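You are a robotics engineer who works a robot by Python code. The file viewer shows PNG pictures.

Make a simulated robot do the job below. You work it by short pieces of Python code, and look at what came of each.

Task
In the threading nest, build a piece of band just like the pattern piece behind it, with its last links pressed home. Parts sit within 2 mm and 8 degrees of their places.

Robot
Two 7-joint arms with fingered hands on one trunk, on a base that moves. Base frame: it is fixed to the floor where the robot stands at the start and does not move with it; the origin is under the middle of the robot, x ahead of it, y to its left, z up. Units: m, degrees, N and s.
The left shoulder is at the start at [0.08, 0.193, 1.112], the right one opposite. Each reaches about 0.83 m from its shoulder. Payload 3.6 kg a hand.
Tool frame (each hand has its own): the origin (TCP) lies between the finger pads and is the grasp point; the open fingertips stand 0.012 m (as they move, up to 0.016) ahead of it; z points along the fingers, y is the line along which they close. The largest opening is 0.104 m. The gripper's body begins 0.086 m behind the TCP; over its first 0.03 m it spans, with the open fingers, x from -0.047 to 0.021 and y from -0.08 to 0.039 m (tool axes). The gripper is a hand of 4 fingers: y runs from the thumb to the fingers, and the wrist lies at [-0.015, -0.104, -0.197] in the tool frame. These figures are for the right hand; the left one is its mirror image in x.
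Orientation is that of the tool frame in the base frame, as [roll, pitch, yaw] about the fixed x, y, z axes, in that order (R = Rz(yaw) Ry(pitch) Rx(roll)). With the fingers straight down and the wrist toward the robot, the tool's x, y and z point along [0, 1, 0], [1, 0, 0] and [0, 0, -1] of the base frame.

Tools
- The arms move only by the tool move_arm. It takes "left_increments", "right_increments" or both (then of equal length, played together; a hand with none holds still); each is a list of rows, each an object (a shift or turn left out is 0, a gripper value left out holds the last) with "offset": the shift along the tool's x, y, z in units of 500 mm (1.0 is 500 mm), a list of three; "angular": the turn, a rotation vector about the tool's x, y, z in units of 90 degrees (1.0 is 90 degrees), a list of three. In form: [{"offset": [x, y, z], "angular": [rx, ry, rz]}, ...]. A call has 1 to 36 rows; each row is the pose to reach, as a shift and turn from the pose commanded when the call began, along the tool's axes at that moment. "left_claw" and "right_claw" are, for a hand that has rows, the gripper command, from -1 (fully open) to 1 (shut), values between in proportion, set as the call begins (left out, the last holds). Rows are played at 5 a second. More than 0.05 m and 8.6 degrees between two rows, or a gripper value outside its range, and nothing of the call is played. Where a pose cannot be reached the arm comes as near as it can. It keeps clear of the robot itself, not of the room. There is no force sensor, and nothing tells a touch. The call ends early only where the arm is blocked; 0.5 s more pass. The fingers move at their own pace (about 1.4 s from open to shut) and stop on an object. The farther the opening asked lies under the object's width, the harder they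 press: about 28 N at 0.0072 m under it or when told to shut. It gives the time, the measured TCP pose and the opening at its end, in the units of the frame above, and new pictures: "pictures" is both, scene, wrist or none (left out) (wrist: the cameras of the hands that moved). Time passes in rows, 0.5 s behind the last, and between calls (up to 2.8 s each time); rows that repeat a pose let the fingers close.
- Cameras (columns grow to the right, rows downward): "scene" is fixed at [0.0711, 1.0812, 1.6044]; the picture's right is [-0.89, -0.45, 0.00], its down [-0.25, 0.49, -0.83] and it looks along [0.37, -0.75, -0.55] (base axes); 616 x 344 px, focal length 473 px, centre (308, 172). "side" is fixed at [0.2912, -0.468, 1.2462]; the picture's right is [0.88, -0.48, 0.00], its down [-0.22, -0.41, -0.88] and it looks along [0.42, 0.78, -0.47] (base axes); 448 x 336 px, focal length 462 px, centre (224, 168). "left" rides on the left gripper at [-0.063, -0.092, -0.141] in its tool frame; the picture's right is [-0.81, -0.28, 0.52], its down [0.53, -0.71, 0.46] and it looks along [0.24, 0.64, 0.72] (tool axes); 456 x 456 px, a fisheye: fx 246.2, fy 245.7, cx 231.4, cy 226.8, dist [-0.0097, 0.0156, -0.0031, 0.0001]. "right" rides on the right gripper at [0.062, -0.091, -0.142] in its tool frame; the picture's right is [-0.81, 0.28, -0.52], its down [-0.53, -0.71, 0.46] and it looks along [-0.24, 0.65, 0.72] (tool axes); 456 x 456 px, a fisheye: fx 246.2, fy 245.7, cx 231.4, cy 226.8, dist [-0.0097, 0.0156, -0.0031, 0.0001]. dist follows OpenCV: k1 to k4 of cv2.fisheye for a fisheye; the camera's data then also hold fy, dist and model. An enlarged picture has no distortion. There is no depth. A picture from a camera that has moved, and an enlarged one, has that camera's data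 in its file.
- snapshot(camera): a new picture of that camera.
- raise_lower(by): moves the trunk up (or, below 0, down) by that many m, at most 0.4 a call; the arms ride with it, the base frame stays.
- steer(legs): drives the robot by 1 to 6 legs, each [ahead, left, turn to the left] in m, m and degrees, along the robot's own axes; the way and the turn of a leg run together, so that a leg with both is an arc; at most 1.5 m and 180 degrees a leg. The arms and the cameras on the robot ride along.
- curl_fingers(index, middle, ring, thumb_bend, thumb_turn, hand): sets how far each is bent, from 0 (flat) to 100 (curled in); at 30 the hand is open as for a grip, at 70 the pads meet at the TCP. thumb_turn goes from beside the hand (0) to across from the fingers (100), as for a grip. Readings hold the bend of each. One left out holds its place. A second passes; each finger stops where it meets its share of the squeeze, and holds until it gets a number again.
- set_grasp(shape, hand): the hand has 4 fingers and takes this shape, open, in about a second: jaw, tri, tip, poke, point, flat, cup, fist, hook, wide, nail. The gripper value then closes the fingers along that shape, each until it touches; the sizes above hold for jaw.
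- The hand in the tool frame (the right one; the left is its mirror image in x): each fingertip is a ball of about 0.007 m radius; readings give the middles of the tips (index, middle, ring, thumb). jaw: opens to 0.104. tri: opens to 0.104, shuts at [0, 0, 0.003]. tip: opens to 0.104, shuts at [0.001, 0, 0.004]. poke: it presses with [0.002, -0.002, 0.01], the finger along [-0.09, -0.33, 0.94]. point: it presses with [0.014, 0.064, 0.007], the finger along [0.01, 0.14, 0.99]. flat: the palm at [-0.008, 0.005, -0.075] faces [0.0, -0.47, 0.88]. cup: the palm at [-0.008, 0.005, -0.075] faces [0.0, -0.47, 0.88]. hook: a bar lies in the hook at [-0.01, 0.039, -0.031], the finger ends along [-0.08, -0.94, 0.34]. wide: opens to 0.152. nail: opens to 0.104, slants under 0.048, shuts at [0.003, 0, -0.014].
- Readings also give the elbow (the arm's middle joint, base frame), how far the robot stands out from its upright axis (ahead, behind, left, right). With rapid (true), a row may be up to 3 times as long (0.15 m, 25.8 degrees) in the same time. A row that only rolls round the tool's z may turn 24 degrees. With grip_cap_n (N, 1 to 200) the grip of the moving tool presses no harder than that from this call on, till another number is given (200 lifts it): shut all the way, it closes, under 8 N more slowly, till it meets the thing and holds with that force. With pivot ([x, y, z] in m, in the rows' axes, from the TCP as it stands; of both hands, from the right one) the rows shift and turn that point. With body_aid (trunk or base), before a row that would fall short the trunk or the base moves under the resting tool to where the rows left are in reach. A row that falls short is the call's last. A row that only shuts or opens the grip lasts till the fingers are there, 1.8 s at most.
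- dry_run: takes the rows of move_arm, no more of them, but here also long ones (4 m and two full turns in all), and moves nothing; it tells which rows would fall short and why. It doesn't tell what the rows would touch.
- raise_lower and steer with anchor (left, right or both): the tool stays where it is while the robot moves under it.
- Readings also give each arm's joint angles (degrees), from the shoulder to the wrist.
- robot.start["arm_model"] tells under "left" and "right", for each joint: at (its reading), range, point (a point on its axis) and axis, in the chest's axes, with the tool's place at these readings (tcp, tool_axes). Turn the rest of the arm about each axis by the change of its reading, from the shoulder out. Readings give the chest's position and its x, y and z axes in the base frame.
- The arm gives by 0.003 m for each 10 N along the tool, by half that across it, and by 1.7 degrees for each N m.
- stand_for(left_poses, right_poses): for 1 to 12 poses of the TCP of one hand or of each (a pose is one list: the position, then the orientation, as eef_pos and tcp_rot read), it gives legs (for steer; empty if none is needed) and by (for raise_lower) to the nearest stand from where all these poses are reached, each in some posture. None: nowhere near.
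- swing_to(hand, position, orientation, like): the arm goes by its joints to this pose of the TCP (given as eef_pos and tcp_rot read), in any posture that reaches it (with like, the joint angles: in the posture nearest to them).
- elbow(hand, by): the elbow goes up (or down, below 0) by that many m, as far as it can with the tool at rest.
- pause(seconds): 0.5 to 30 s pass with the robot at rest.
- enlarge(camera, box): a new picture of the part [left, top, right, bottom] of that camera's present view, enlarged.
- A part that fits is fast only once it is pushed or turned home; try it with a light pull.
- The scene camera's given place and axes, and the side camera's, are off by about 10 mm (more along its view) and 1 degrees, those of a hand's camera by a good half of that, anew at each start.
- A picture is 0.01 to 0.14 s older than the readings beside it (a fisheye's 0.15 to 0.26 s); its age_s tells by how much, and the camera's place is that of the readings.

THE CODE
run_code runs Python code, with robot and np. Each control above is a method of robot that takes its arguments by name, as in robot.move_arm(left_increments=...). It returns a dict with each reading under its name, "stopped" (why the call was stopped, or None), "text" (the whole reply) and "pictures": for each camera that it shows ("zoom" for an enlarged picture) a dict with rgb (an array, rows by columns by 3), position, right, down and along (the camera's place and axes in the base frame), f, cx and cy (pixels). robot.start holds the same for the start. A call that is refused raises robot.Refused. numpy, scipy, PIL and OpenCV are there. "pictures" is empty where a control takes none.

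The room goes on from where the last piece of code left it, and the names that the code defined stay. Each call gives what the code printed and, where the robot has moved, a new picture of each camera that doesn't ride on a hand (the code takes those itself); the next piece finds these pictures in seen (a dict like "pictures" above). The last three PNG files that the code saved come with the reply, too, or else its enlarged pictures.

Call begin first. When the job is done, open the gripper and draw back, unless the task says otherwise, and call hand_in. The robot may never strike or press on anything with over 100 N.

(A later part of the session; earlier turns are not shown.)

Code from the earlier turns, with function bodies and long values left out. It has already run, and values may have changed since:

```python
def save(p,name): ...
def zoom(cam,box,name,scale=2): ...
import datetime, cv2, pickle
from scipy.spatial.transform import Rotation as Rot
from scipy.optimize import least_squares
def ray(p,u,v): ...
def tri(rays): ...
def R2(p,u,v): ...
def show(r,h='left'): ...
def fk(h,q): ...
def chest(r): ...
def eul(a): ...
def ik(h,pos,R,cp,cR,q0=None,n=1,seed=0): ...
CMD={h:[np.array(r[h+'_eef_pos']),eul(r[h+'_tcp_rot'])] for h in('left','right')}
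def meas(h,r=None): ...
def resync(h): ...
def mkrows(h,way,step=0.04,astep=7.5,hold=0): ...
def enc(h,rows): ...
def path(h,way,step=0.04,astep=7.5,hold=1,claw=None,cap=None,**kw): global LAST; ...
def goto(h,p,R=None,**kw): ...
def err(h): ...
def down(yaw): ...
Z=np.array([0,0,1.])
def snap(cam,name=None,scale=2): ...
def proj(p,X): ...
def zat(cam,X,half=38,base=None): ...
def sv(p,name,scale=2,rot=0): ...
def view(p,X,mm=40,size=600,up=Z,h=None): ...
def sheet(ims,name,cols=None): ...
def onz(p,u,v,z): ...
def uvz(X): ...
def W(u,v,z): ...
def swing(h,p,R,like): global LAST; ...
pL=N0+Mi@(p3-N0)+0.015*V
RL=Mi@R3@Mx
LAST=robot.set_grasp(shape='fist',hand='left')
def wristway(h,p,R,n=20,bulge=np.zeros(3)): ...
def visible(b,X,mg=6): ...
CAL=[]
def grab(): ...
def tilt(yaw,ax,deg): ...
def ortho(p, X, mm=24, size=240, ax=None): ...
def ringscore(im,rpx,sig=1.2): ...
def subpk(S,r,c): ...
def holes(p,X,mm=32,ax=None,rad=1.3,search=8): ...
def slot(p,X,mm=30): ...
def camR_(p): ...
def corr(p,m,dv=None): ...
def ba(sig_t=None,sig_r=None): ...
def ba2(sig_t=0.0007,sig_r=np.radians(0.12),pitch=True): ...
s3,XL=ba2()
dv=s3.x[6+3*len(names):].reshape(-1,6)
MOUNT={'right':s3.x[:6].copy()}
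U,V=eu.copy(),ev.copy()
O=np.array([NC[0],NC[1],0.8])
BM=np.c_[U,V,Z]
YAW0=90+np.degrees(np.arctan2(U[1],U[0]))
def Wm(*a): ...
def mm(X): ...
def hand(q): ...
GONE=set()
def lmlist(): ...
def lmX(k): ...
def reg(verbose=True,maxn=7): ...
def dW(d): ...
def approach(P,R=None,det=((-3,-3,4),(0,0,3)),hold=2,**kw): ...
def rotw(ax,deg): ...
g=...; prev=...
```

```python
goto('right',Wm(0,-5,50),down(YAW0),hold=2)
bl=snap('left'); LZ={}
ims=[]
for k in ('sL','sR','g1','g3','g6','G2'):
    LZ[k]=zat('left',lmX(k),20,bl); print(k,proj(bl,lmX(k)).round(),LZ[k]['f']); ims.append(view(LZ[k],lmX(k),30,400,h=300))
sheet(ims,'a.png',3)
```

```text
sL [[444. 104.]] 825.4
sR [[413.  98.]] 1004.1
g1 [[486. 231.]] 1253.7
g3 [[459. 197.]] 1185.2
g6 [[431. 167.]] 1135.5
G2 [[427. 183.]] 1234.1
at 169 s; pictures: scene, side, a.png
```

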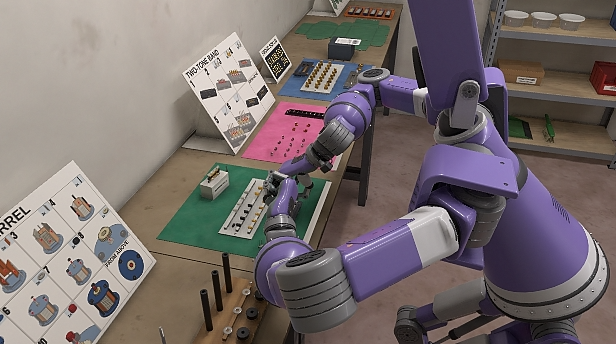

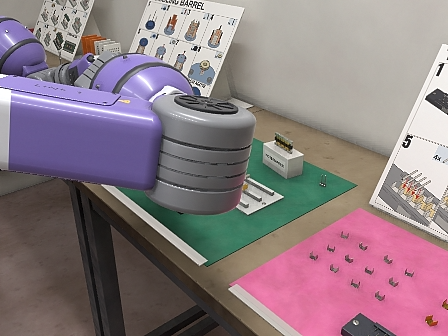

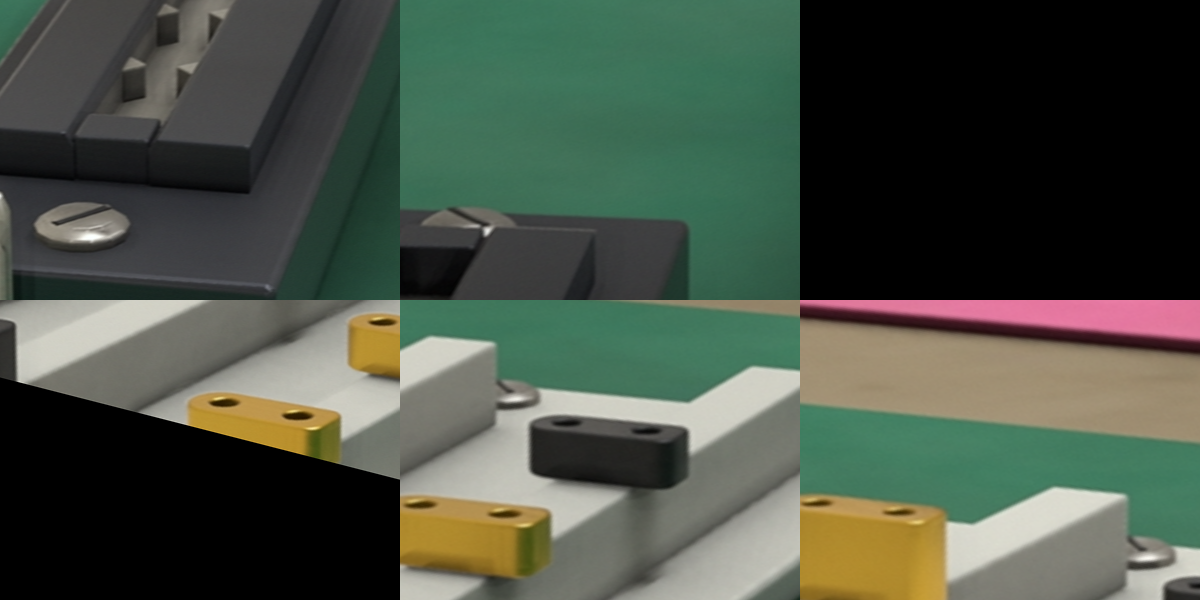

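```python
def pick(im,u,v): return ray(im,u,v)[1]
pts=[(XL['sL'],pick(ims[0],81,214)),(XL['sR'],pick(ims[1],72,218)),(XL['g6a'],pick(ims[4],19,204)),(XL['g6b'],pick(ims[4],105,213)),(XL['G2a'],pick(ims[5],17,202)),(XL['G2b'],pick(ims[5],99,211)),(XL['g4a'],pick(ims[3],224,102)),(XL['g4b'],pick(ims[3],297,115))]
M0=camR_(bl)
def f(m):
    q=corr(bl,m); M=camR_(q)
    return np.r_[np.concatenate([np.cross(X-q['position'],M@M0.T@d) for X,d in pts])/0.0001,m[:3]/0.006,m[3:]/0.012]
s=least_squares(f,np.zeros(6),x_scale=1e-3); print(s.x[:3]*1000,np.degrees(s.x[3:]),np.abs(s.fun[:-6]).max()*0.1)
MOUNT['left']=s.x.copy()
Cc=corr(bl,s.x)['position']; Rr=Rot.from_rotvec(bl['down']*np.radians(4)).as_matrix()
pL=Cc+Rr@(pL-Cc); RL=Rr@RL; pPark=pL+[0,0,.12]+0.06*V
path('left',[(pL+[0,0,.01],RL),(pL,RL)],hold=3); print(mm(pL),err('left'))
def regL(verbose=True,ks=('sL','G1','G2','g3','g4','g5','g6'),x0=None,show=False):
    b=snap('left'); m=MOUNT['left']; bc=corr(b,m); x=np.zeros(6) if x0 is None else x0; Zs={}
    for k in ks:
        if k in GONE: continue
        if proj(bc,lmX(k))[0][0]<452: Zs[k]=zat('left',lmX(k),18,bc)
    C=bc['position']; vs=[]
    for rnd in range(2):
        obs=[]
        for k,z in Zs.items():
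            q=corr(z,m,x)
            try:
                if k in XL: X,vis=slot(q,XL[k],22); obs.append((XL[k],ray(corr(z,m),*proj(q,X)[0])[1]))
                else:
                    hs,sc,vis=holes(q,lmX(k),24,search=5 if rnd==0 else 1.5)
                    for j in (0,1): obs.append((XL[k+'ab'[j]],ray(corr(z,m),*proj(q,hs[j])[0])[1]))
                if rnd: vs.append(vis)
            except Exception as e: print('miss',k,e)
        Xs=np.array([o[0] for o in obs]); D=np.array([o[1] for o in obs]); use=np.ones(len(obs),bool)
        def res(x): return np.cross(Xs-C-x[:3],Rot.from_rotvec(x[3:]).apply(D))
        for it in range(5):
            s=least_squares(lambda x:np.r_[res(x)[use].ravel()/0.00005,x[:3]/0.0012,x[3:]/np.radians(.2)],np.zeros(6),x_scale=1e-3,loss='soft_l1',f_scale=2)
            e=np.linalg.norm(res(s.x),axis=1)*1000
            if e[use].max()<0.2: break
            use[np.argmax(e*use)]=False
        x=s.x
    q=corr(b,m,x)
    if verbose: print('regL',use.sum(),'of',len(obs),e.round(2),'cam',mm(q['position']).round(2),'dv',(x[:3]*1000).round(2),np.degrees(x[3:]).round(2))
    if show: sheet(vs,'a.png')
    return {'b':b,'dv':x,'bc':q}
gl=regL(show=True)
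```

```text
[-5.2583 -5.1887  3.0353] [ 0.4196 -0.1403 -0.4673] 0.14936603643739277
[ 41.5142 126.5727 195.7558] (array([-0.48,  0.2 ,  0.74]), array([-0.27, -0.19, -0.14]))
regL 13 of 13 [0.02 0.07 0.06 0.05 0.04 0.04 0.08 0.06 0.04 0.04 0.06 0.06 0.05] cam [-47.78 243.53  97.79] dv [-0.23  0.45  0.26] [ 0.04  0.09 -0.02]
at 170 s; pictures: scene, side, a.png
```

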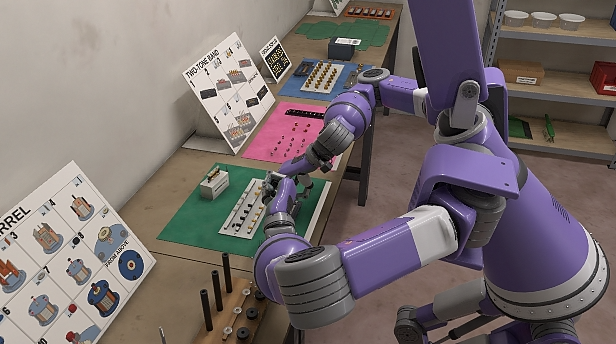

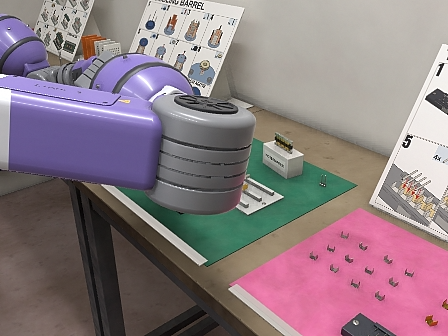

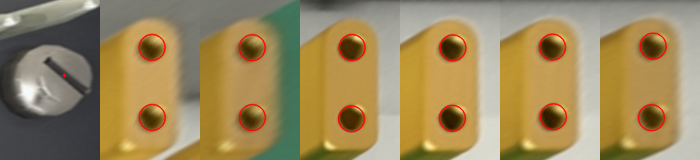

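```python
from scipy.spatial import ConvexHull
def setpose(z,q):
    z=dict(z); z.update({k:q[k] for k in('position','right','down','along')}); return z
def shot(g,cam,X,half=None):
    half=half or (26 if cam=='right' else 18)
    return setpose(zat(cam,X,half,g['bc']),g['bc'])
def vw(g,cam,Xmm,mm_=26,size=520,half=None,h=None):
    X=Wm(Xmm); return view(shot(g,cam,X,half),X,mm_,size,h=h)
def sphere_pts(r,n=14):
    t=np.linspace(0,np.pi,n); a=np.linspace(0,2*np.pi,2*n,endpoint=False); t,a=np.meshgrid(t,a)
    return r*np.c_[(np.sin(t)*np.cos(a)).ravel(),(np.sin(t)*np.sin(a)).ravel(),np.cos(t).ravel()]
def pj(q,Pmm): return proj(q,O+np.atleast_2d(Pmm)@BM.T/1000)
def drawhull(im,q,Pmm,col=(255,0,0)):
    x=pj(q,Pmm); h=ConvexHull(x).vertices; cv2.polylines(im,[((x[h]-.5)*16).astype(np.int32)],True,col,1,cv2.LINE_AA,4)
def gam(im,g=0.7): return (255*(im/255.)**g).astype(np.uint8)
def tips(g,off=np.zeros(3)):
    T=np.array(LAST['right_fingertips'])[[0,3]]+off
    return [mm(g['p']+g['R']@t) for t in T]
path('right',[(Wm(0,-3,30),None)],claw=0.87,hold=5); print(LAST['right_gripper_width'],LAST['right_fingertips'])
g=reg(); gl=regL(); tp=tips(g); print(tp,mm(g['p']))
c=(tp[0]+tp[1])/2-[0,0,2]
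qs=[vw(g,'right',c,40,700,38),vw(gl,'left',c,40,700,20)]; ims=[]
for q in qs:
    im=gam(q['rgb'],.55)
    for t in tp: drawhull(im,q,sphere_pts(7,24)+t)
    ims.append(im)
sheet(ims,'a.png')
```

```text
0.0061 [[0.0041, 0.0112, -0.0138], [-0.0083, -0.0036, -0.0468], [-0.0247, -0.0071, -0.0544], [0.004, -0.0105, -0.0152]]
reg 9 of 9 rms 0.018 true-cmd [-1.55  1.17  0.27] meas-cmd [-2.28  1.08  1.45] rot [ 0.13 -0.06 -0.1 ]
regL 13 of 13 [0.06 0.07 0.06 0.04 0.09 0.02 0.04 0.04 0.05 0.05 0.05 0.06 0.05] cam [-47.87 243.97  97.63] dv [-0.3   0.86 -0.1 ] [0.03 0.09 0.  ]
[array([ 9.6419,  2.2209, 44.0904]), array([-12.0596,   2.1548,  45.4684])] [-1.5511 -1.828  30.2697]
at 172 s; pictures: scene, side, a.png
```

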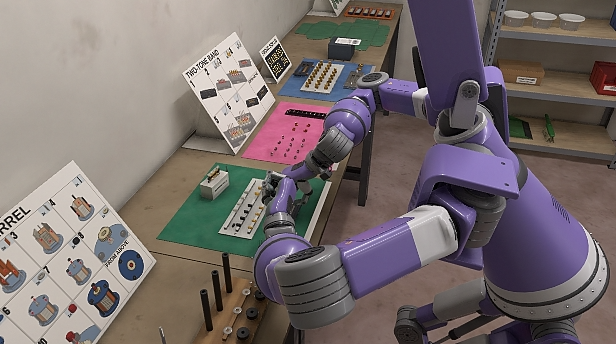

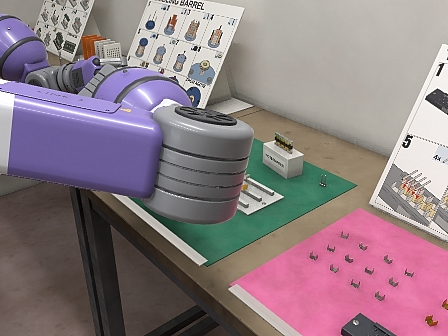

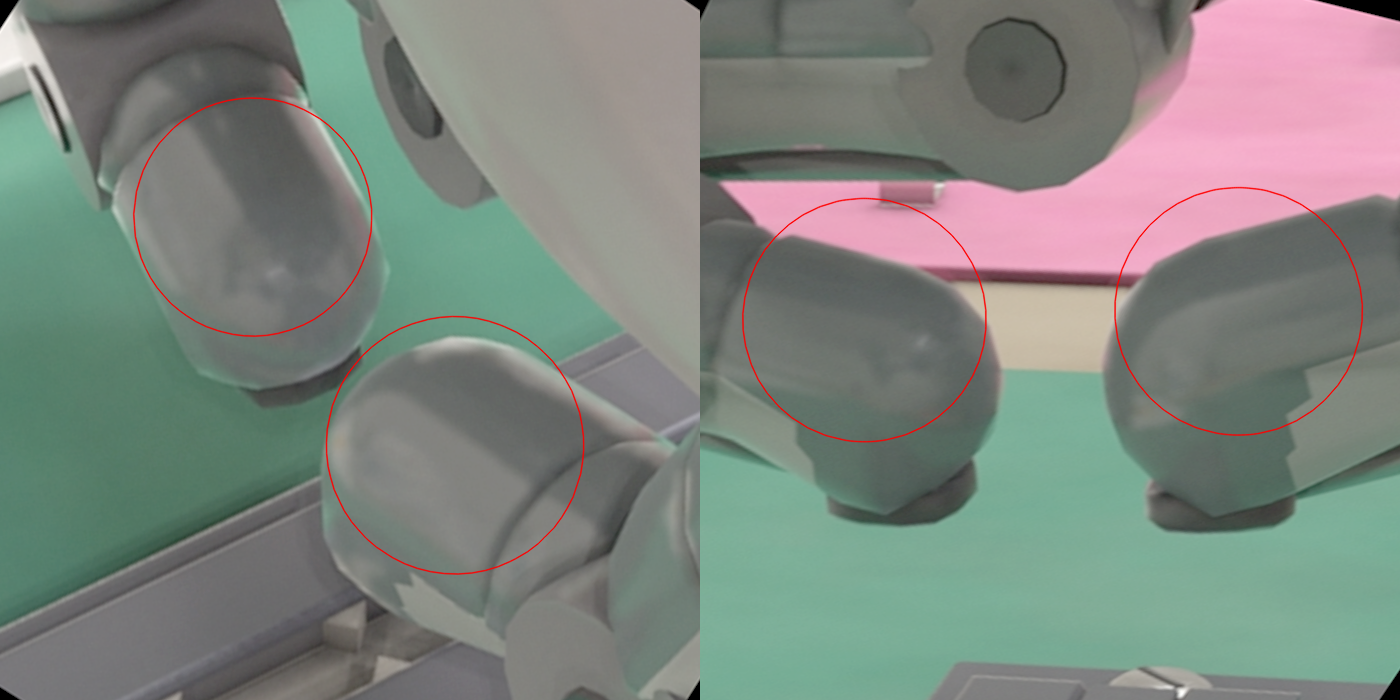

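```python
def inhand(q,g):
    # camera q expressed in a frame in which the hand stands at Wm(0,0,0), yaw YAW0
    R=down(YAW0)@g['R'].T; z=dict(q); z['position']=O+R@(q['position']-g['p'])
    for k in('right','down','along'): z[k]=R@q[k]
    return z
FV=[inhand(qs[0],g),inhand(qs[1],g)]
for yaw in (45,90):
    path('right',[(Wm(0,-25,115),down(YAW0+yaw))],step=0.03,hold=3); g=reg(); gl=regL(False)
    c=mm(g['p']+g['R']@[.004,0,-.006]); FV.append(inhand(vw(gl,'left',c,40,700,22,h=500),g)); print(LAST['right_fingertips'])
sheet([gam(q['rgb'],.5) for q in FV[2:]],'a.png')
```

```text
reg 4 of 4 rms 0.017 true-cmd [-1.42  1.25  1.07] meas-cmd [-1.53  1.23  0.35] rot [ 0.11 -0.22 -0.15]
[[0.0033, 0.0119, -0.0138], [-0.0087, -0.0032, -0.0473], [-0.0247, -0.0071, -0.0544], [0.004, -0.0105, -0.0152]]
reg 8 of 8 rms 0.033 true-cmd [-0.37  1.44  0.52] meas-cmd [0.2  2.22 0.33] rot [ 0.26 -0.06 -0.21]
[[0.0033, 0.0119, -0.0138], [-0.0087, -0.0032, -0.0473], [-0.0247, -0.0071, -0.0544], [0.004, -0.0105, -0.0152]]
at 176 s; pictures: scene, side, a.png
```

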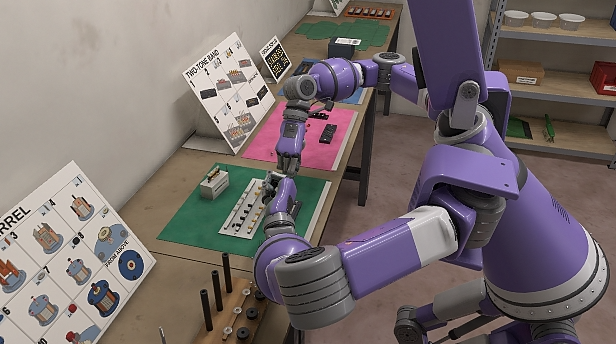

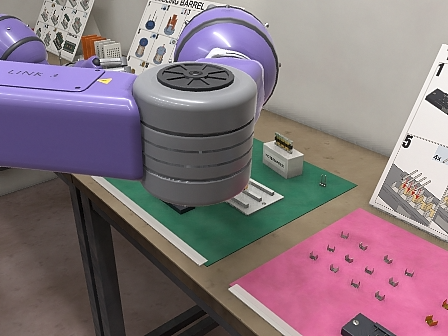

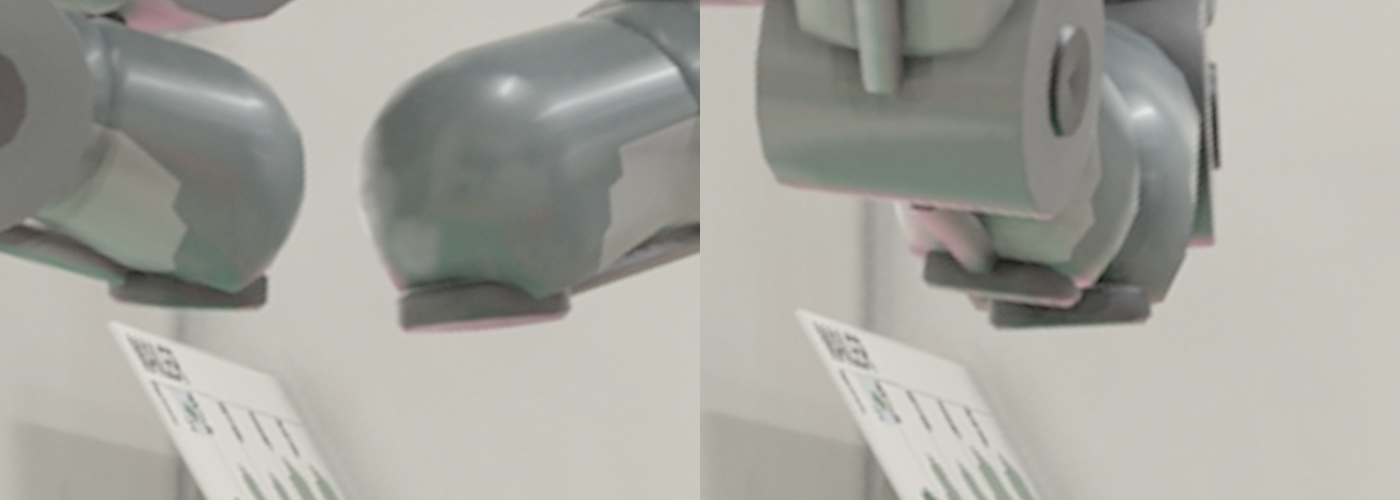

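```python
def T3(lst):
    X,e=tri([ray(FV[i],u,v) for i,u,v in lst]); return mm(X).round(2),(np.array(e)*1000).round(2)
print('index nail',T3([(1,202,497),(2,189,291),(3,301,279)]))
print('thumb nail',T3([(1,522,503),(2,485,307),(3,372,308)]))
print('index ball',T3([(1,178,385),(2,183,180),(3,312,165),(0,270,270)]))
print('thumb ball',T3([(1,535,378),(2,490,190),(3,368,185),(0,455,475)]))
print('index nail front',T3([(0,302,403),(1,268,503),(2,262,306)]))
```

```text
index nail (array([9.68, 2.66, 3.26]), array([0.37, 0.37, 0.33]))
thumb nail (array([-9.74,  3.7 ,  3.52]), array([0.38, 0.32, 0.07]))
index ball (array([10.69,  3.4 ,  9.6 ]), array([0.25, 0.39, 0.28, 0.21]))
thumb ball (array([-10.08,   3.36,  10.83]), array([0.38, 0.76, 0.04, 0.6 ]))
index nail front (array([5.55, 3.85, 2.76]), array([0.4 , 0.51, 0.42]))
at 176 s; pictures: none, as the robot has not moved
```

```python
DIM=dict(L=13.0,W=5.5,rc=1.0,rf=0.3,pr=0.9,pt=23.0,tl=2.2,tr=0.4,cb=0.6)
HT={'g':4.,'k':7.,'c':5.,'p':5.}
def outline(inset,D=DIM,n=16):
    r=D['W']/2; a=np.linspace(np.pi,2*np.pi,2*n+1); P=[np.c_[(r-inset)*np.cos(a),-D['L']/2+r+(r-inset)*np.sin(a)]]
    rc=D['rc']
    for sx,a in((1,np.linspace(0,np.pi/2,n//2)),(-1,np.linspace(np.pi/2,np.pi,n//2))):
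        P.append(np.c_[sx*(r-rc)+max(rc-inset,.01)*np.cos(a),D['L']/2-rc+max(rc-inset,.01)*np.sin(a)])
    return np.vstack(P)
def body(kind,D=DIM):
    H=D.get('H',HT[kind]); rf=D['rf']; P=[]
    for t in np.linspace(0,np.pi/2,4):
        o=outline(rf*(1-np.cos(t)),D); P.append(np.c_[o,np.full(len(o),H-rf+rf*np.sin(t))])
        rb=D['cb'] if kind=='p' else rf
        o=outline(rb*(1-np.cos(t)),D); P.append(np.c_[o,np.full(len(o),rb-rb*np.sin(t))])
    B=[np.vstack(P)]
    if kind=='p':
        a=np.linspace(0,2*np.pi,24,endpoint=False)
        for v in(3.5,-3.5):
            B.append(np.vstack([np.c_[r*np.cos(a),v+r*np.sin(a),np.full(24,z)] for r,z in((D['pr'],H),(D['pr'],D['pt']-D['tl']),(D['tr'],D['pt']-.25),(D['tr']*.5,D['pt']))]))
    return B
def Rm(x): return Rot.from_rotvec([np.radians(x[3]),np.radians(x[4]),0]).as_matrix()@rotw(Z,x[5])
def xf(x,P): return np.array(P)@Rm(x).T+x[:3]
def hidden(C,P,hulls,mg=0.0,short=0.12):
    out=np.zeros(len(P),bool); d=C-P; n=np.linalg.norm(d,axis=1); d=d/n[:,None]
    for eq in hulls:
        a=P@eq[:,:3].T+eq[:,3]-mg; b=d@eq[:,:3].T
        with np.errstate(divide='ignore',invalid='ignore'): t=-a/b
        lo=np.where(b<0,t,-1e9).max(1); hi=np.where(b>0,t,1e9).min(1)
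        out|=(hi>np.maximum(lo,short))
    return out
def hq(P): return np.unique(ConvexHull(P).equations.round(5),axis=0)
def samples(q,x,kind,occ,D=DIM,ds=0.25):
    # returns (body index, i0, i1, t) for outline samples, and local points for hole rims
    B=body(kind,D); C=mm(q['position']); sc=q['f']/np.linalg.norm(x[:3]-C); out=[]; WB=[xf(x,b) for b in B]
    HB=[hq(w) for w in WB] if kind=='p' else None
    for bi,b in enumerate(B):
        p2=pj(q,WB[bi]); h=ConvexHull(p2).vertices; i0=h;i1=np.roll(h,-1); seg=p2[i1]-p2[i0]; ln=np.linalg.norm(seg,axis=1); cum=np.r_[0,np.cumsum(ln)]
        s=np.arange(0,cum[-1],ds*sc); k=np.searchsorted(cum,s,'right')-1; t=(s-cum[k])/ln[k]
        Pl=b[i0[k]]*(1-t[:,None])+b[i1[k]]*t[:,None]; n=np.c_[seg[k,1],-seg[k,0]]/ln[k,None]
        ok=np.ones(len(s),bool)
        if kind=='p':
            ok&=~hidden(C,xf(x,Pl),[HB[j] for j in range(3) if j!=bi and j>0],.15)
            if bi>0: ok&=Pl[:,2]>HT['p']+.3
        out.append((Pl[ok],n[ok],np.full(ok.sum(),bi),np.c_[i0[k],i1[k],t][ok]))
    if kind in 'gk':
        a=np.linspace(0,2*np.pi,28,endpoint=False)
        for v in(3.5,-3.5):
            Pl=np.c_[1.25*np.cos(a),v+1.25*np.sin(a),np.full(28,HT[kind]-.1)]; p2=pj(q,xf(x,Pl)); tg=np.roll(p2,-1,0)-np.roll(p2,1,0); n=np.c_[tg[:,1],-tg[:,0]]; n/=np.linalg.norm(n,axis=1)[:,None]
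            out.append((Pl,n,np.full(28,-1),np.zeros((28,3))))
    Pl,n,bi,idx=[np.concatenate(z) for z in zip(*out)]
    p2=pj(q,xf(x,Pl)); Hh,Ww=q['rgb'].shape[:2]
    ok=(p2[:,0]>8)&(p2[:,1]>8)&(p2[:,0]<Ww-8)&(p2[:,1]<Hh-8)
    if occ: ok&=~hidden(C,xf(x,Pl),occ,.25,.3)
    return Pl[ok],n[ok],bi[ok],idx[ok],sc
def prep(q):
    if 'F' not in q: q['F']=cv2.GaussianBlur(np.sqrt(q['rgb'].astype(np.float32)),(0,0),1.0)
    return q['F']
def profiles(q,p2,n,Rpx):
    F=prep(q); s=np.arange(-Rpx-1,Rpx+2); tg=np.c_[-n[:,1],n[:,0]]; acc=0
    for k in(-2,0,2):
        M=(p2[:,None]+s[None,:,None]*n[:,None]+k*tg[:,None]-.5).astype(np.float32)
        acc=acc+cv2.remap(F,M[...,0],M[...,1],cv2.INTER_LINEAR,borderMode=cv2.BORDER_REPLICATE)
    return np.linalg.norm(acc[:,2:]-acc[:,:-2],axis=2)/6,s[1:-1]
def edges(q,p2,n,Rpx):
    G,s=profiles(q,p2,n,Rpx); Wt=np.sqrt(G)*np.exp(-(s/(0.9*Rpx))**2)
    pk=np.zeros_like(G,bool); pk[:,1:-1]=(G[:,1:-1]>=G[:,:-2])&(G[:,1:-1]>G[:,2:]); Wt=Wt*pk; j=np.clip(Wt.argmax(1),1,len(s)-2); r=np.arange(len(G))
    a,b,c=G[r,j-1],G[r,j],G[r,j+1]; off=s[j]+np.clip((a-c)/(2*(a-2*b+c)-1e-9),-1,1)
    w=np.clip((b-0.03)/0.15,0,1)*(Wt.max(1)>0)
    return off,w
def coarse(q,x,kind,occ,rng=2.5,yaws=(0,),D=DIM):
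    # best picture shift (px) and yaw
    F=cv2.GaussianBlur(prep(q),(0,0),1.5); gx=cv2.Sobel(F,cv2.CV_32F,1,0)/8; gy=cv2.Sobel(F,cv2.CV_32F,0,1)/8
    a=(gx*gx-gy*gy).sum(2);b=(2*gx*gy).sum(2);m=np.hypot(a,b)+1e-6; w=np.minimum(np.sqrt(m),.15)/m; a*=w;b*=w; best=(-1e9,)
    for dy in yaws:
        y=x.copy(); y[5]+=dy; Pl,n,_,_,sc=samples(q,y,kind,occ,D); p2=pj(q,xf(y,Pl)).astype(int); R=int(rng*sc); c2=n[:,0]**2-n[:,1]**2; s2=2*n[:,0]*n[:,1]
        A=np.pad(a,R);Bb=np.pad(b,R); S=0
        for (i,j),c,s in zip(p2,c2,s2): S=S+c*A[j:j+2*R+1,i:i+2*R+1]+s*Bb[j:j+2*R+1,i:i+2*R+1]
        S=S/len(p2); r,c=np.unravel_index(S.argmax(),S.shape)
        if S[r,c]>best[0]: best=(S[r,c],np.array([c-R,r-R]),dy)
    return best
def applyshift(qs,x,sh,sig):
    x0=x.copy(); tg=[pj(q,x[:3]+[0,0,2])[0]+s for q,s in zip(qs,sh)]
    s=least_squares(lambda t:np.r_[np.concatenate([pj(q,t+[0,0,2])[0]-g for q,g in zip(qs,tg)])/3,(t-x0[:3])/sig[:3]],x[:3]); x0[:3]=s.x; return x0
def fit(qs,x0,kind,sig=(2,2,2,6,6,8),occ=(),rng=2.0,yaws=(0,),D=DIM,rs=(.7,.5,.35,.25,.2),verbose=True,prior=None):
    sig=np.array(sig,float); x0=np.array(x0,float); x=x0.copy(); occ=list(occ)
    if prior is not None: x0=np.array(prior,float)
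    if rng:
        cs=[coarse(qs[0],x,kind,occ,rng,yaws,D)]; x[5]+=cs[0][2]; cs+=[coarse(q,x,kind,occ,rng,(0,),D) for q in qs[1:]]
        x=applyshift(qs,x,[c[1] for c in cs],sig)
    for R in rs:
        data=[]
        for q in qs:
            Pl,n,bi,idx,sc=samples(q,x,kind,occ,D); p2=pj(q,xf(x,Pl)); off,w=edges(q,p2,n,max(3,int(R*sc))); data.append((q,Pl,n,p2+off[:,None]*n,w,sc))
        def f(y): return np.r_[np.concatenate([((pj(q,xf(y,Pl))-t)*n).sum(1)/sc*w/0.1 for q,Pl,n,t,w,sc in data]),np.tile((y-x0)/sig,6)]
        s=least_squares(f,x,loss='cauchy',f_scale=max(R*2.5,.7)); x=s.x
    sd=np.sqrt(np.diag(np.linalg.inv(s.jac.T@s.jac)))*2.5; info=[]
    for q,Pl,n,t,w,sc in data:
        e=np.abs(((pj(q,xf(x,Pl))-t)*n).sum(1))/sc; q['fit']=(pj(q,xf(x,Pl)),(e<0.12)&(w>0.2)); info.append('%d/%d'%(q['fit'][1].sum(),len(e)))
    if verbose: print('fit',x.round(2),'sd',sd.round(2),info)
    return x
def ov(q,g=0.6):
    im=gam(q['rgb'],g)
    if 'fit' in q:
        for p,ok in zip(*q['fit']): cv2.circle(im,(int((p[0]-.5)*16),int((p[1]-.5)*16)),14,(255,0,0) if ok else (0,0,255),-1,cv2.LINE_AA,4)
    return im
path('left',[(pL+[0,0,.06]+0.03*V,RL),(pPark,RL)],step=0.03)
PV=[]
for P,yaw in(((0,-10,70),45),((40,20,50),0),((-10,-10,40),0)):
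    path('right',[(Wm(P),down(YAW0+yaw))],step=0.03,hold=3); g=reg(); PV.append(vw(g,'right',(-3,76,9),34,600,30))
xC=fit(PV,[-3,76,0,0,0,9],'p',sig=(3,3,3,.5,.5,10),rng=4)
sheet([ov(q) for q in PV],'a.png')
```

```text
reg 6 of 6 rms 0.014 true-cmd [-0.95  1.76  0.98] meas-cmd [-0.71  1.35  0.1 ] rot [-0.17  0.15 -0.09]
reg 8 of 8 rms 0.031 true-cmd [-2.02  1.15  0.9 ] meas-cmd [-1.61  0.29  1.58] rot [ 0.12  0.19 -0.18]
reg 9 of 9 rms 0.020 true-cmd [-1.72  1.07  1.33] meas-cmd [-1.4   1.02  1.46] rot [ 0.15  0.06 -0.05]
fit [-1.43 73.42 -1.81 -0.42  0.78 11.36] sd [0.06 0.05 0.12 0.2  0.29 0.46] ['173/319', '150/233', '191/306']
at 183 s; pictures: scene, side, a.png
```

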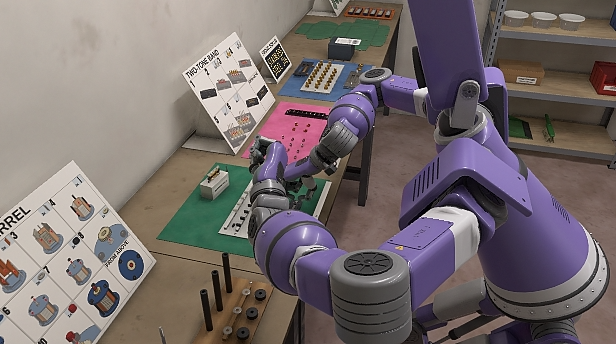

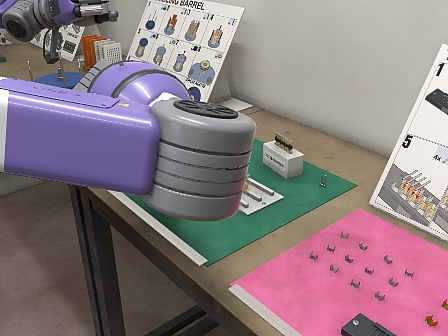

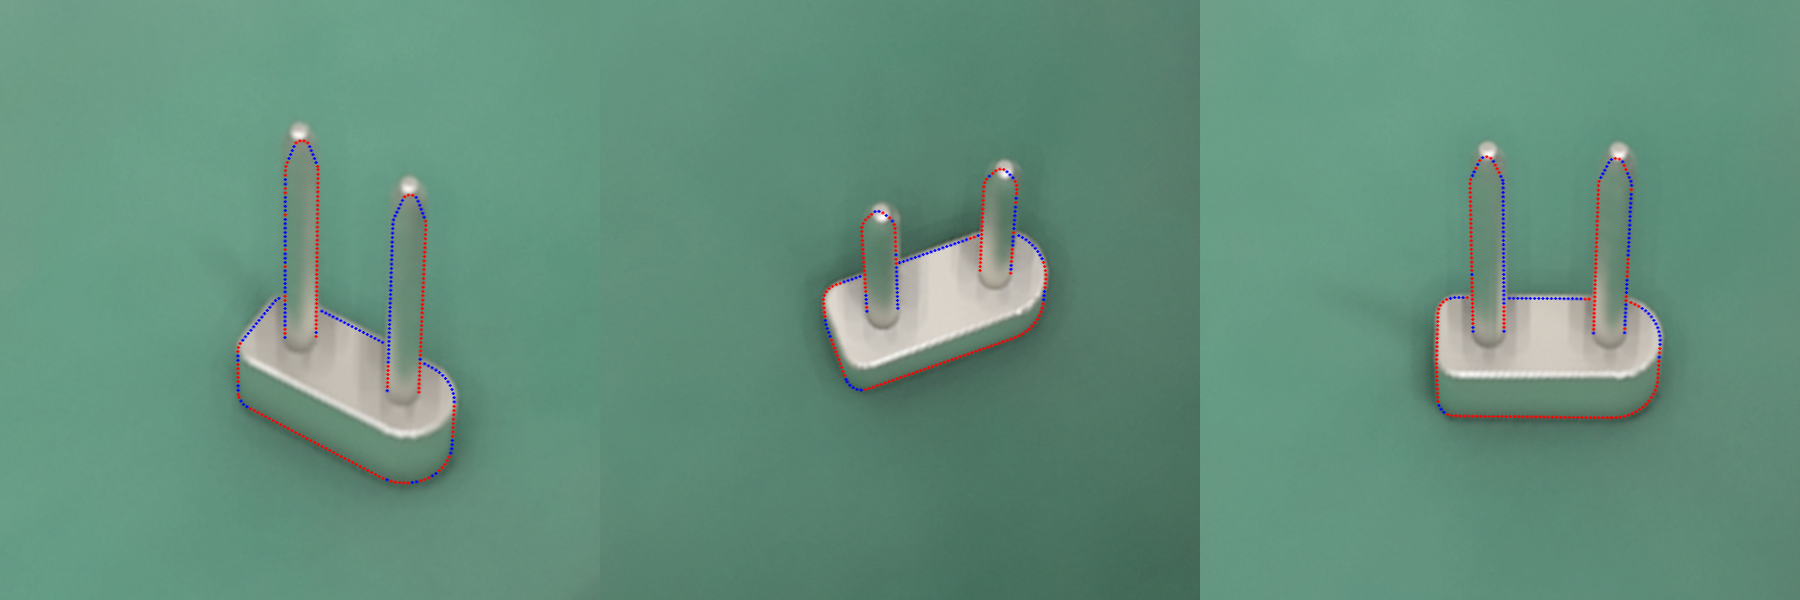

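```python
for pts in (((299,131),(281,212),(288,150)),((409,186),(404,168),(419,151))):
    X,e=tri([ray(q,*p) for q,p in zip(PV,pts)]); print(mm(X),np.array(e)*1000)
def fitdims(qs,x,kind,keys,D,rs=(.6,.4,.3,.25,.2,.2)):
    D=dict(D); x=np.array(x,float); d0=np.array([D[k] for k in keys])
    for R in rs:
        data=[]
        for q in qs:
            Pl,n,bi,idx,sc=samples(q,x,kind,[],D); p2=pj(q,xf(x,Pl)); off,w=edges(q,p2,n,max(3,int(R*sc))); data.append((q,Pl,n,p2+off[:,None]*n,w,sc,bi,idx))
        def f(y):
            D2=dict(D,**dict(zip(keys,y[4:]))); B=body(kind,D2); xx=np.r_[y[:3],0,0,y[3]]; r=[]
            for q,Pl,n,t,w,sc,bi,idx in data:
                P=Pl.copy()
                for j,b in enumerate(B):
                    m=bi==j; P[m]=b[idx[m,0].astype(int)]*(1-idx[m,2:])+b[idx[m,1].astype(int)]*idx[m,2:]
                r.append(((pj(q,xf(xx,P))-t)*n).sum(1)/sc*w/0.1)
            return np.r_[np.concatenate(r),(y[4:]-d0)/0.5]
        s=least_squares(f,np.r_[x[:3],x[5],[D[k] for k in keys]],loss='cauchy',f_scale=max(R*2.5,.7)); x=np.r_[s.x[:3],0,0,s.x[3]]; D.update(zip(keys,s.x[4:]))
    print(x.round(2),{k:round(float(D[k]),2) for k in keys}); return x,D
for k in('g4','g5','G2'):
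    c=mm(lmX(k)); kind='g' if k[0]=='g' else 'k'
    qs=[view(corr(d['z'][k],MOUNT['right'],dv[i]),lmX(k),24,480) for i,d in enumerate(CAL) if k in d['z']]
    x,D1=fitdims(qs,[c[0],c[1],c[2]-HT[kind],0,0,90],kind,['L','W','rc','rf'],DIM)
D0=dict(DIM,pt=24.5,tr=.5,tl=1.8,H=5.)
x,D2=fitdims(PV,np.r_[xC[:2],-1.6,0,0,xC[5]],'p',['L','W','rc','pr','pt','tl','tr','cb','H'],D0)
fit(PV,x,'p',sig=(3,3,3,.1,.1,10),rng=0,D=D2); sheet([ov(q)[80:520,180:520] for q in PV],'a.png')
```

```text
[-2.0958 76.8787 22.6535] [0.0604 0.0542 0.0245]
[-0.5827 70.0445 22.5068] [0.0786 0.0607 0.046 ]
[83.05 13.98 10.23  0.    0.   89.81] {'L': 13.09, 'W': 5.5, 'rc': 1.26, 'rf': 0.09}
[ 82.99 -14.08  10.34   0.     0.    89.76] {'L': 13.07, 'W': 5.5, 'rc': 1.24, 'rf': 0.06}
[114.99 -70.1   10.28   0.     0.    89.85] {'L': 13.18, 'W': 5.62, 'rc': 1.36, 'rf': 0.13}
[-1.4  73.44 -2.12  0.    0.   11.83] {'L': 13.17, 'W': 5.67, 'rc': 1.51, 'pr': 1.0, 'pt': 25.21, 'tl': 1.7, 'tr': 0.42, 'cb': 1.21, 'H': 5.65}
fit [-1.4  73.44 -2.12 -0.01 -0.01 11.83] sd [0.03 0.02 0.06 0.08 0.09 0.32] ['333/363', '242/270', '334/348']
at 183 s; pictures: a.png
```

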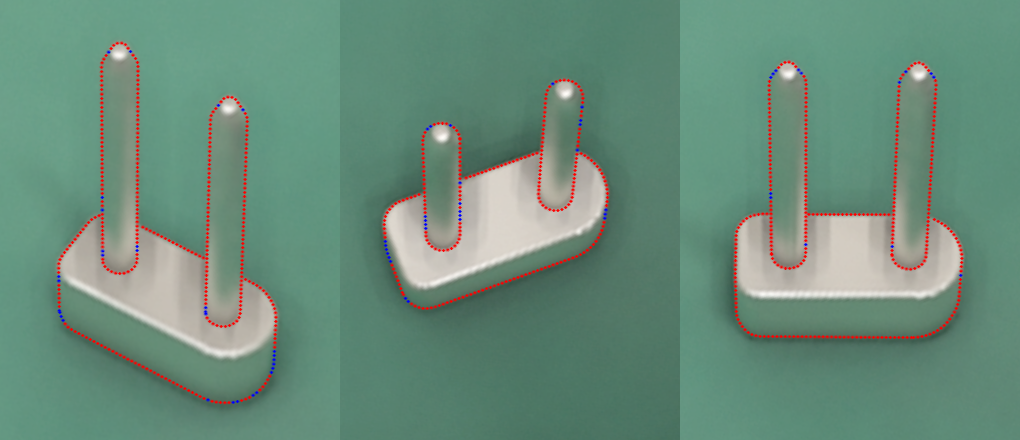

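```python
DIM.update(L=13.1,W=5.55,rc=1.3,rf=0.18,pr=1.0,pt=24.78,tl=1.7,tr=.42,cb=.6); HT['p']=5.2; ZMAT=-1.7
xC=fit(PV,np.r_[x[:2],ZMAT,0,0,x[5]],'p',sig=(3,3,3,.1,.1,10),rng=0)
print('middle knuckle face centre',T3([(0,410,88),(1,316,68)]))
for nm,(u,v) in (('bottom',(322,190)),('front',(436,80)),('mid phalanx',(100,165))):
    o,d=ray(FV[1],u,v); o=mm(o); d=d@BM; print(nm,o+d*(-1-o[1])/d[1])
path('right',[(Wm(0,-10,60),down(YAW0))],step=0.03,hold=3,claw=0.85)
g=reg(); q=view(shot(g,'right',g['p']+[0,0,.02],50),g['p']+[0,0,.02],60,700); im=gam(q['rgb'],.55)
Hs=mm(g['p'])
for b in body('p'): drawhull(im,q,b+Hs+[0,3.3,.4])
sheet([im],'a.png')
```

```text
fit [-1.41 73.44 -1.7  -0.02 -0.   11.85] sd [0.03 0.03 0.07 0.08 0.08 0.37] ['307/336', '215/245', '306/319']
middle knuckle face centre (array([ 3.46, -1.64, 27.8 ]), array([0.02, 0.02]))
bottom [ 2.9956 -1.     20.7879]
front [-3.6715 -1.     27.4381]
mid phalanx [16.2326 -1.     21.7912]
reg 9 of 9 rms 0.014 true-cmd [-1.44  1.01  1.79] meas-cmd [-1.11  1.15  2.63] rot [0.11 0.12 0.02]
at 184 s; pictures: scene, side, a.png
```

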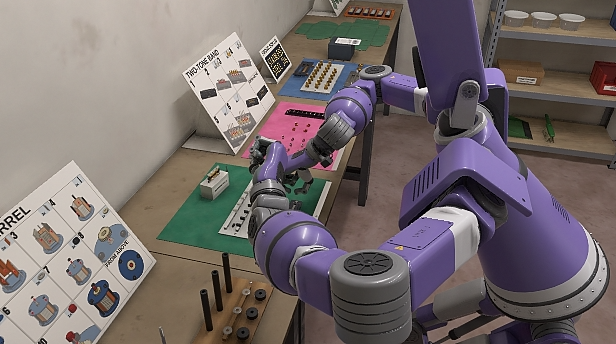

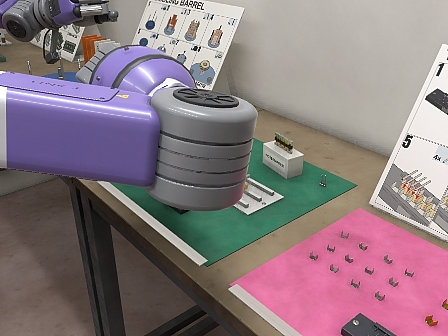

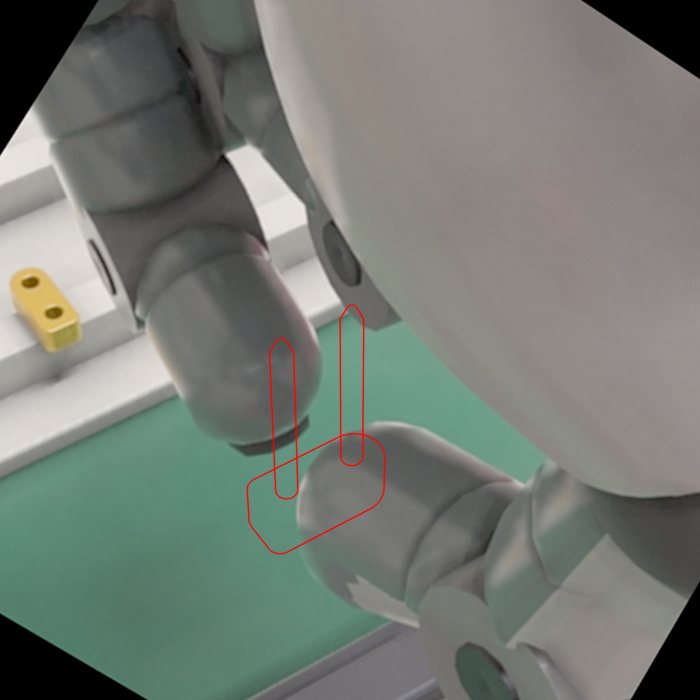

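```python
def HR(R): return BM.T@R@down(YAW0).T@BM   # hand frame -> nest frame rotation
def hpt(g,h): return mm(g['p'])+HR(g['R'])@np.array(h,float)
def tcp_for(pt,R,h): return np.array(pt,float)-HR(R)@np.array(h,float)
BIAS=np.array([-1.4,1.1,.8])
def servo(T,R,tol=0.45,n=5,tolz=0.6,step=0.02,claw=None,verbose=True):
    global BIAS
    T=np.array(T,float); c=T-BIAS
    for i in range(n):
        goto('right',Wm(c),R,hold=2,step=step,claw=claw); g=reg(False); e=T-mm(g['p'])
        if verbose: print(' servo err',e.round(2))
        if np.hypot(*e[:2])<tol and abs(e[2])<tolz: break
        if i<n-1: c=c+e*np.array([.9,.9,.9*(abs(e[2])>tolz*.7)])
    BIAS=mm(g['p'])-c
    return g
def dz(d,step=0.004,hold=2,**kw): return goto('right',CMD['right'][0]+dW([0,0,d]),step=step,hold=hold,**kw)
HB=np.array([.15,3.4,10.2])
R=down(YAW0+xC[5]); T=tcp_for(xC[:3]+[0,0,17],R,HB); print(T)
goto('right',Wm(T+[0,0,40]),R,step=0.02,claw=0.8)
g=servo(T+[0,0,22],R)
dz(-12); g=reg(); print(T-mm(g['p']))
g=servo(T,R,step=0.004)
q=vw(g,'right',xC[:3]+[0,0,12],40,600,38); sheet([gam(q['rgb'])],'a.png')
```

```text
[-0.8595 70.0788  5.0999]
 servo err [ 0.61 -0.45  0.11]
 servo err [-0.15 -0.36  0.49]
reg 3 of 3 rms 0.005 true-cmd [-1.29  0.66 -0.01] meas-cmd [-0.83  0.37  0.98] rot [-0.1   0.14  0.01]
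[-0.6536  0.8421 -9.1851]
 servo err [ 0.35 -1.22 -0.38]
 servo err [-0.49  1.13 -0.1 ]
 servo err [-0.26  0.28 -0.05]
at 190 s; pictures: scene, side, a.png
```

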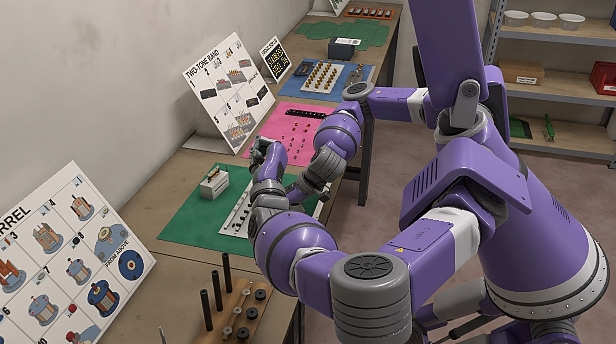

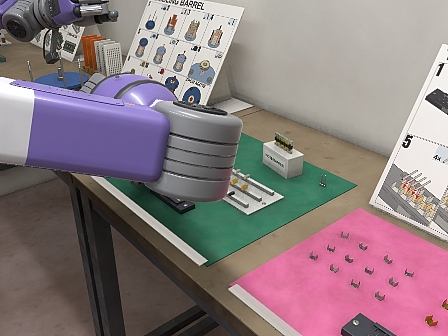

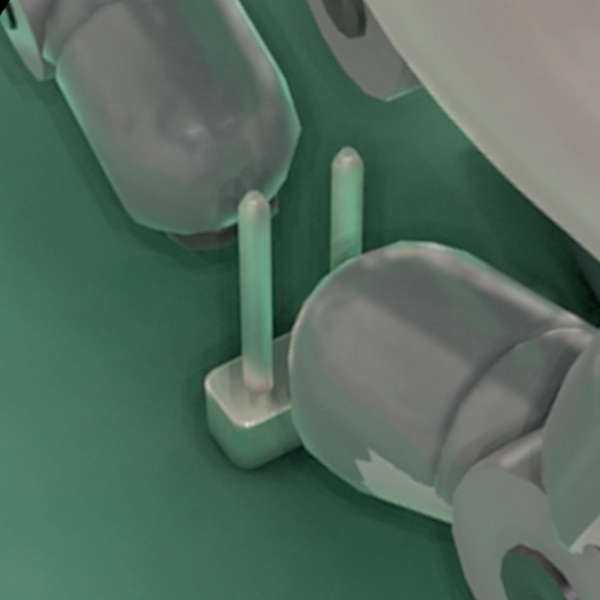

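```python
def grip(c,cap=None,n=4):
    path('right',[(CMD['right'][0],None)],claw=c,hold=n,cap=cap); print('w',LAST['right_gripper_width'],LAST['right_fingertips'][0],LAST['right_fingertips'][3],LAST['right_bend'])
grip(0.9,5); g=reg(); q0=vw(g,'right',xC[:3]+[0,0,12],40,450,38)
grip(1.0,5,6); g=reg(); q1=vw(g,'right',xC[:3]+[0,0,12],40,450,38)
dz(15,step=0.005); g=reg(); q2=vw(g,'right',xC[:3]+[0,0,27],40,450,38)
sheet([gam(q['rgb']) for q in(q0,q1,q2)],'a.png')
```

```text
w 0.0048 [0.0038, 0.0099, -0.0132] [0.0032, -0.0101, -0.015] [75.0, 93.0, 95.0, 50.0, 100.0]
reg 3 of 3 rms 0.004 true-cmd [-1.38  1.53  0.32] meas-cmd [-1.38  1.19  0.09] rot [-0.1   0.06  0.06]
w 0.0 [0.0043, 0.0058, -0.0137] [0.0034, -0.0065, -0.0149] [76.0, 100.0, 100.0, 50.0, 100.0]
reg 3 of 3 rms 0.008 true-cmd [-1.38  1.56  0.31] meas-cmd [-1.35  1.29  0.09] rot [-0.1   0.06  0.06]
reg 3 of 3 rms 0.006 true-cmd [-1.45  1.57  0.12] meas-cmd [-1.9   0.42  1.74] rot [-0.1   0.05  0.03]
at 195 s; pictures: scene, side, a.png
```

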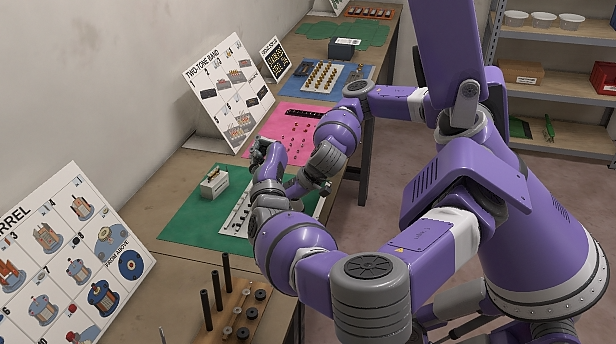

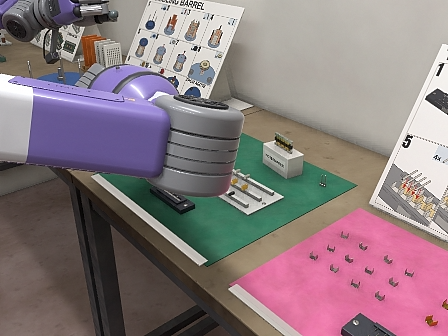

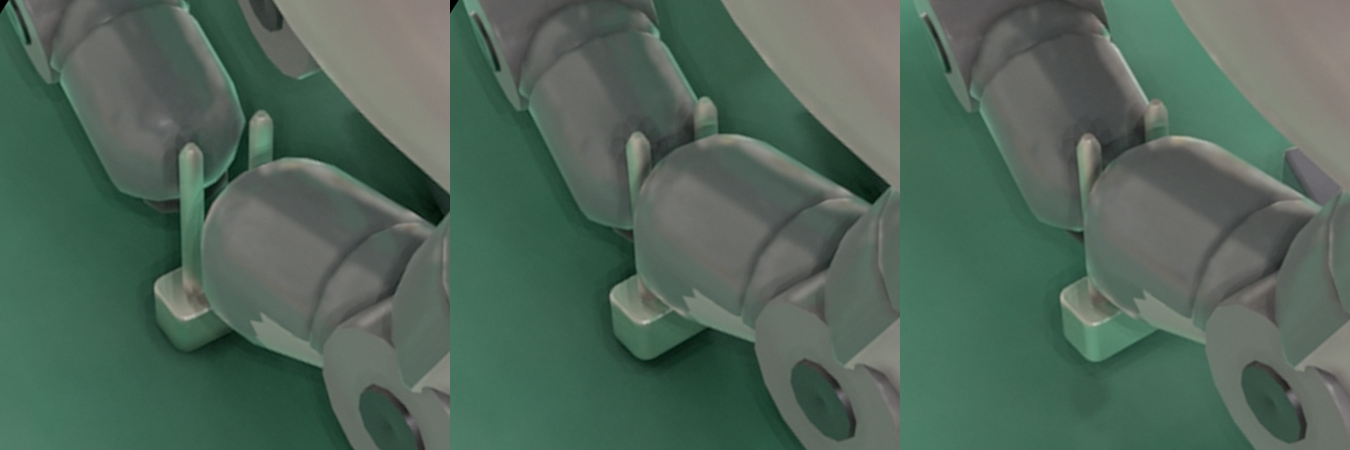

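```python
def fingers(g,cu=None):
    T=np.array(LAST['right_fingertips'])*1000; cu=cu or (T[0,1]-T[3,1])/2-0.5; out=[]
    for s,z,kv in((1,9.7,3.4),(-1,10.8,5.5)):
        nail=np.array([[s*(cu-.7)+a,3.3+b,c] for a in(-4.3,4.3) for b in(-4.2,4.2) for c in(2.0,4.5)])
        P=np.vstack([sphere_pts(7.5,8)+[s*cu+.2,3.4,z],sphere_pts(8.2,8)+[s*(cu+20),kv,z+6],nail])
        out.append(hq(mm(g['p'])+P@HR(g['R']).T))
    return out
def toH(g,x):
    Rh=HR(g['R']); return Rh.T@(x[:3]-mm(g['p'])),Rh.T@Rm(x)
def r2x(R):
    z=R[:,2]; ax=np.cross(Z,z); s=np.linalg.norm(ax); rv=ax/max(s,1e-9)*np.arctan2(s,z[2]); Ry=Rot.from_rotvec(rv).as_matrix().T@R
    return np.r_[np.degrees(rv[:2]),np.degrees(np.arctan2(Ry[1,0],Ry[0,0]))]
def fromH(g,ih):
    Rh=HR(g['R']); return np.r_[mm(g['p'])+Rh@ih[0],r2x(Rh@ih[1])]
def obs_down():
    path('left',[(pL+[0,0,.06]+0.03*V,RL),(pL,RL)],step=0.025,hold=3)
def obs_up():
    path('left',[(pL+[0,0,.06]+0.03*V,RL),(pPark,RL)],step=0.03)
path('right',[(Wm(0,70,50),None),(Wm(1,-25,32),down(YAW0))],step=0.012,astep=4,hold=3)
obs_down()
IH=(np.array([-.5,3.4,-6.8]),Rm([0,0,0,0,4,0]))
g=reg(); gl=regL(); x0=fromH(g,IH); print(x0)
c=x0[:3]+[0,0,11]; qs=[vw(g,'right',c,36,650,32),vw(gl,'left',c,36,650,20)]
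x=fit(qs,x0,'p',occ=fingers(g),rng=2.5); IH=toH(g,x); print(IH[0],r2x(IH[1]))
sheet([ov(q) for q in qs],'a.png')
```

```text
reg 11 of 11 rms 0.018 true-cmd [-1.53  1.9   0.28] meas-cmd [-0.66  1.31 -0.01] rot [ 0.12 -0.17  0.09]
regL 13 of 13 [0.06 0.1  0.08 0.03 0.01 0.01 0.08 0.08 0.07 0.07 0.04 0.06 0.04] cam [-48.38 244.3   98.18] dv [0.5  0.52 1.05] [ 0.21  0.18 -0.01]
[ -1.0182 -19.6896  25.4854   0.1137   3.8282   0.0946]
fit [ -2.68 -18.24  26.79   1.83   5.33   5.81] sd [0.06 0.07 0.08 0.28 0.34 0.56] ['128/158', '148/216']
[-2.1585  4.852  -5.4966] [1.7224 5.4998 5.7141]
at 200 s; pictures: scene, side, a.png
```

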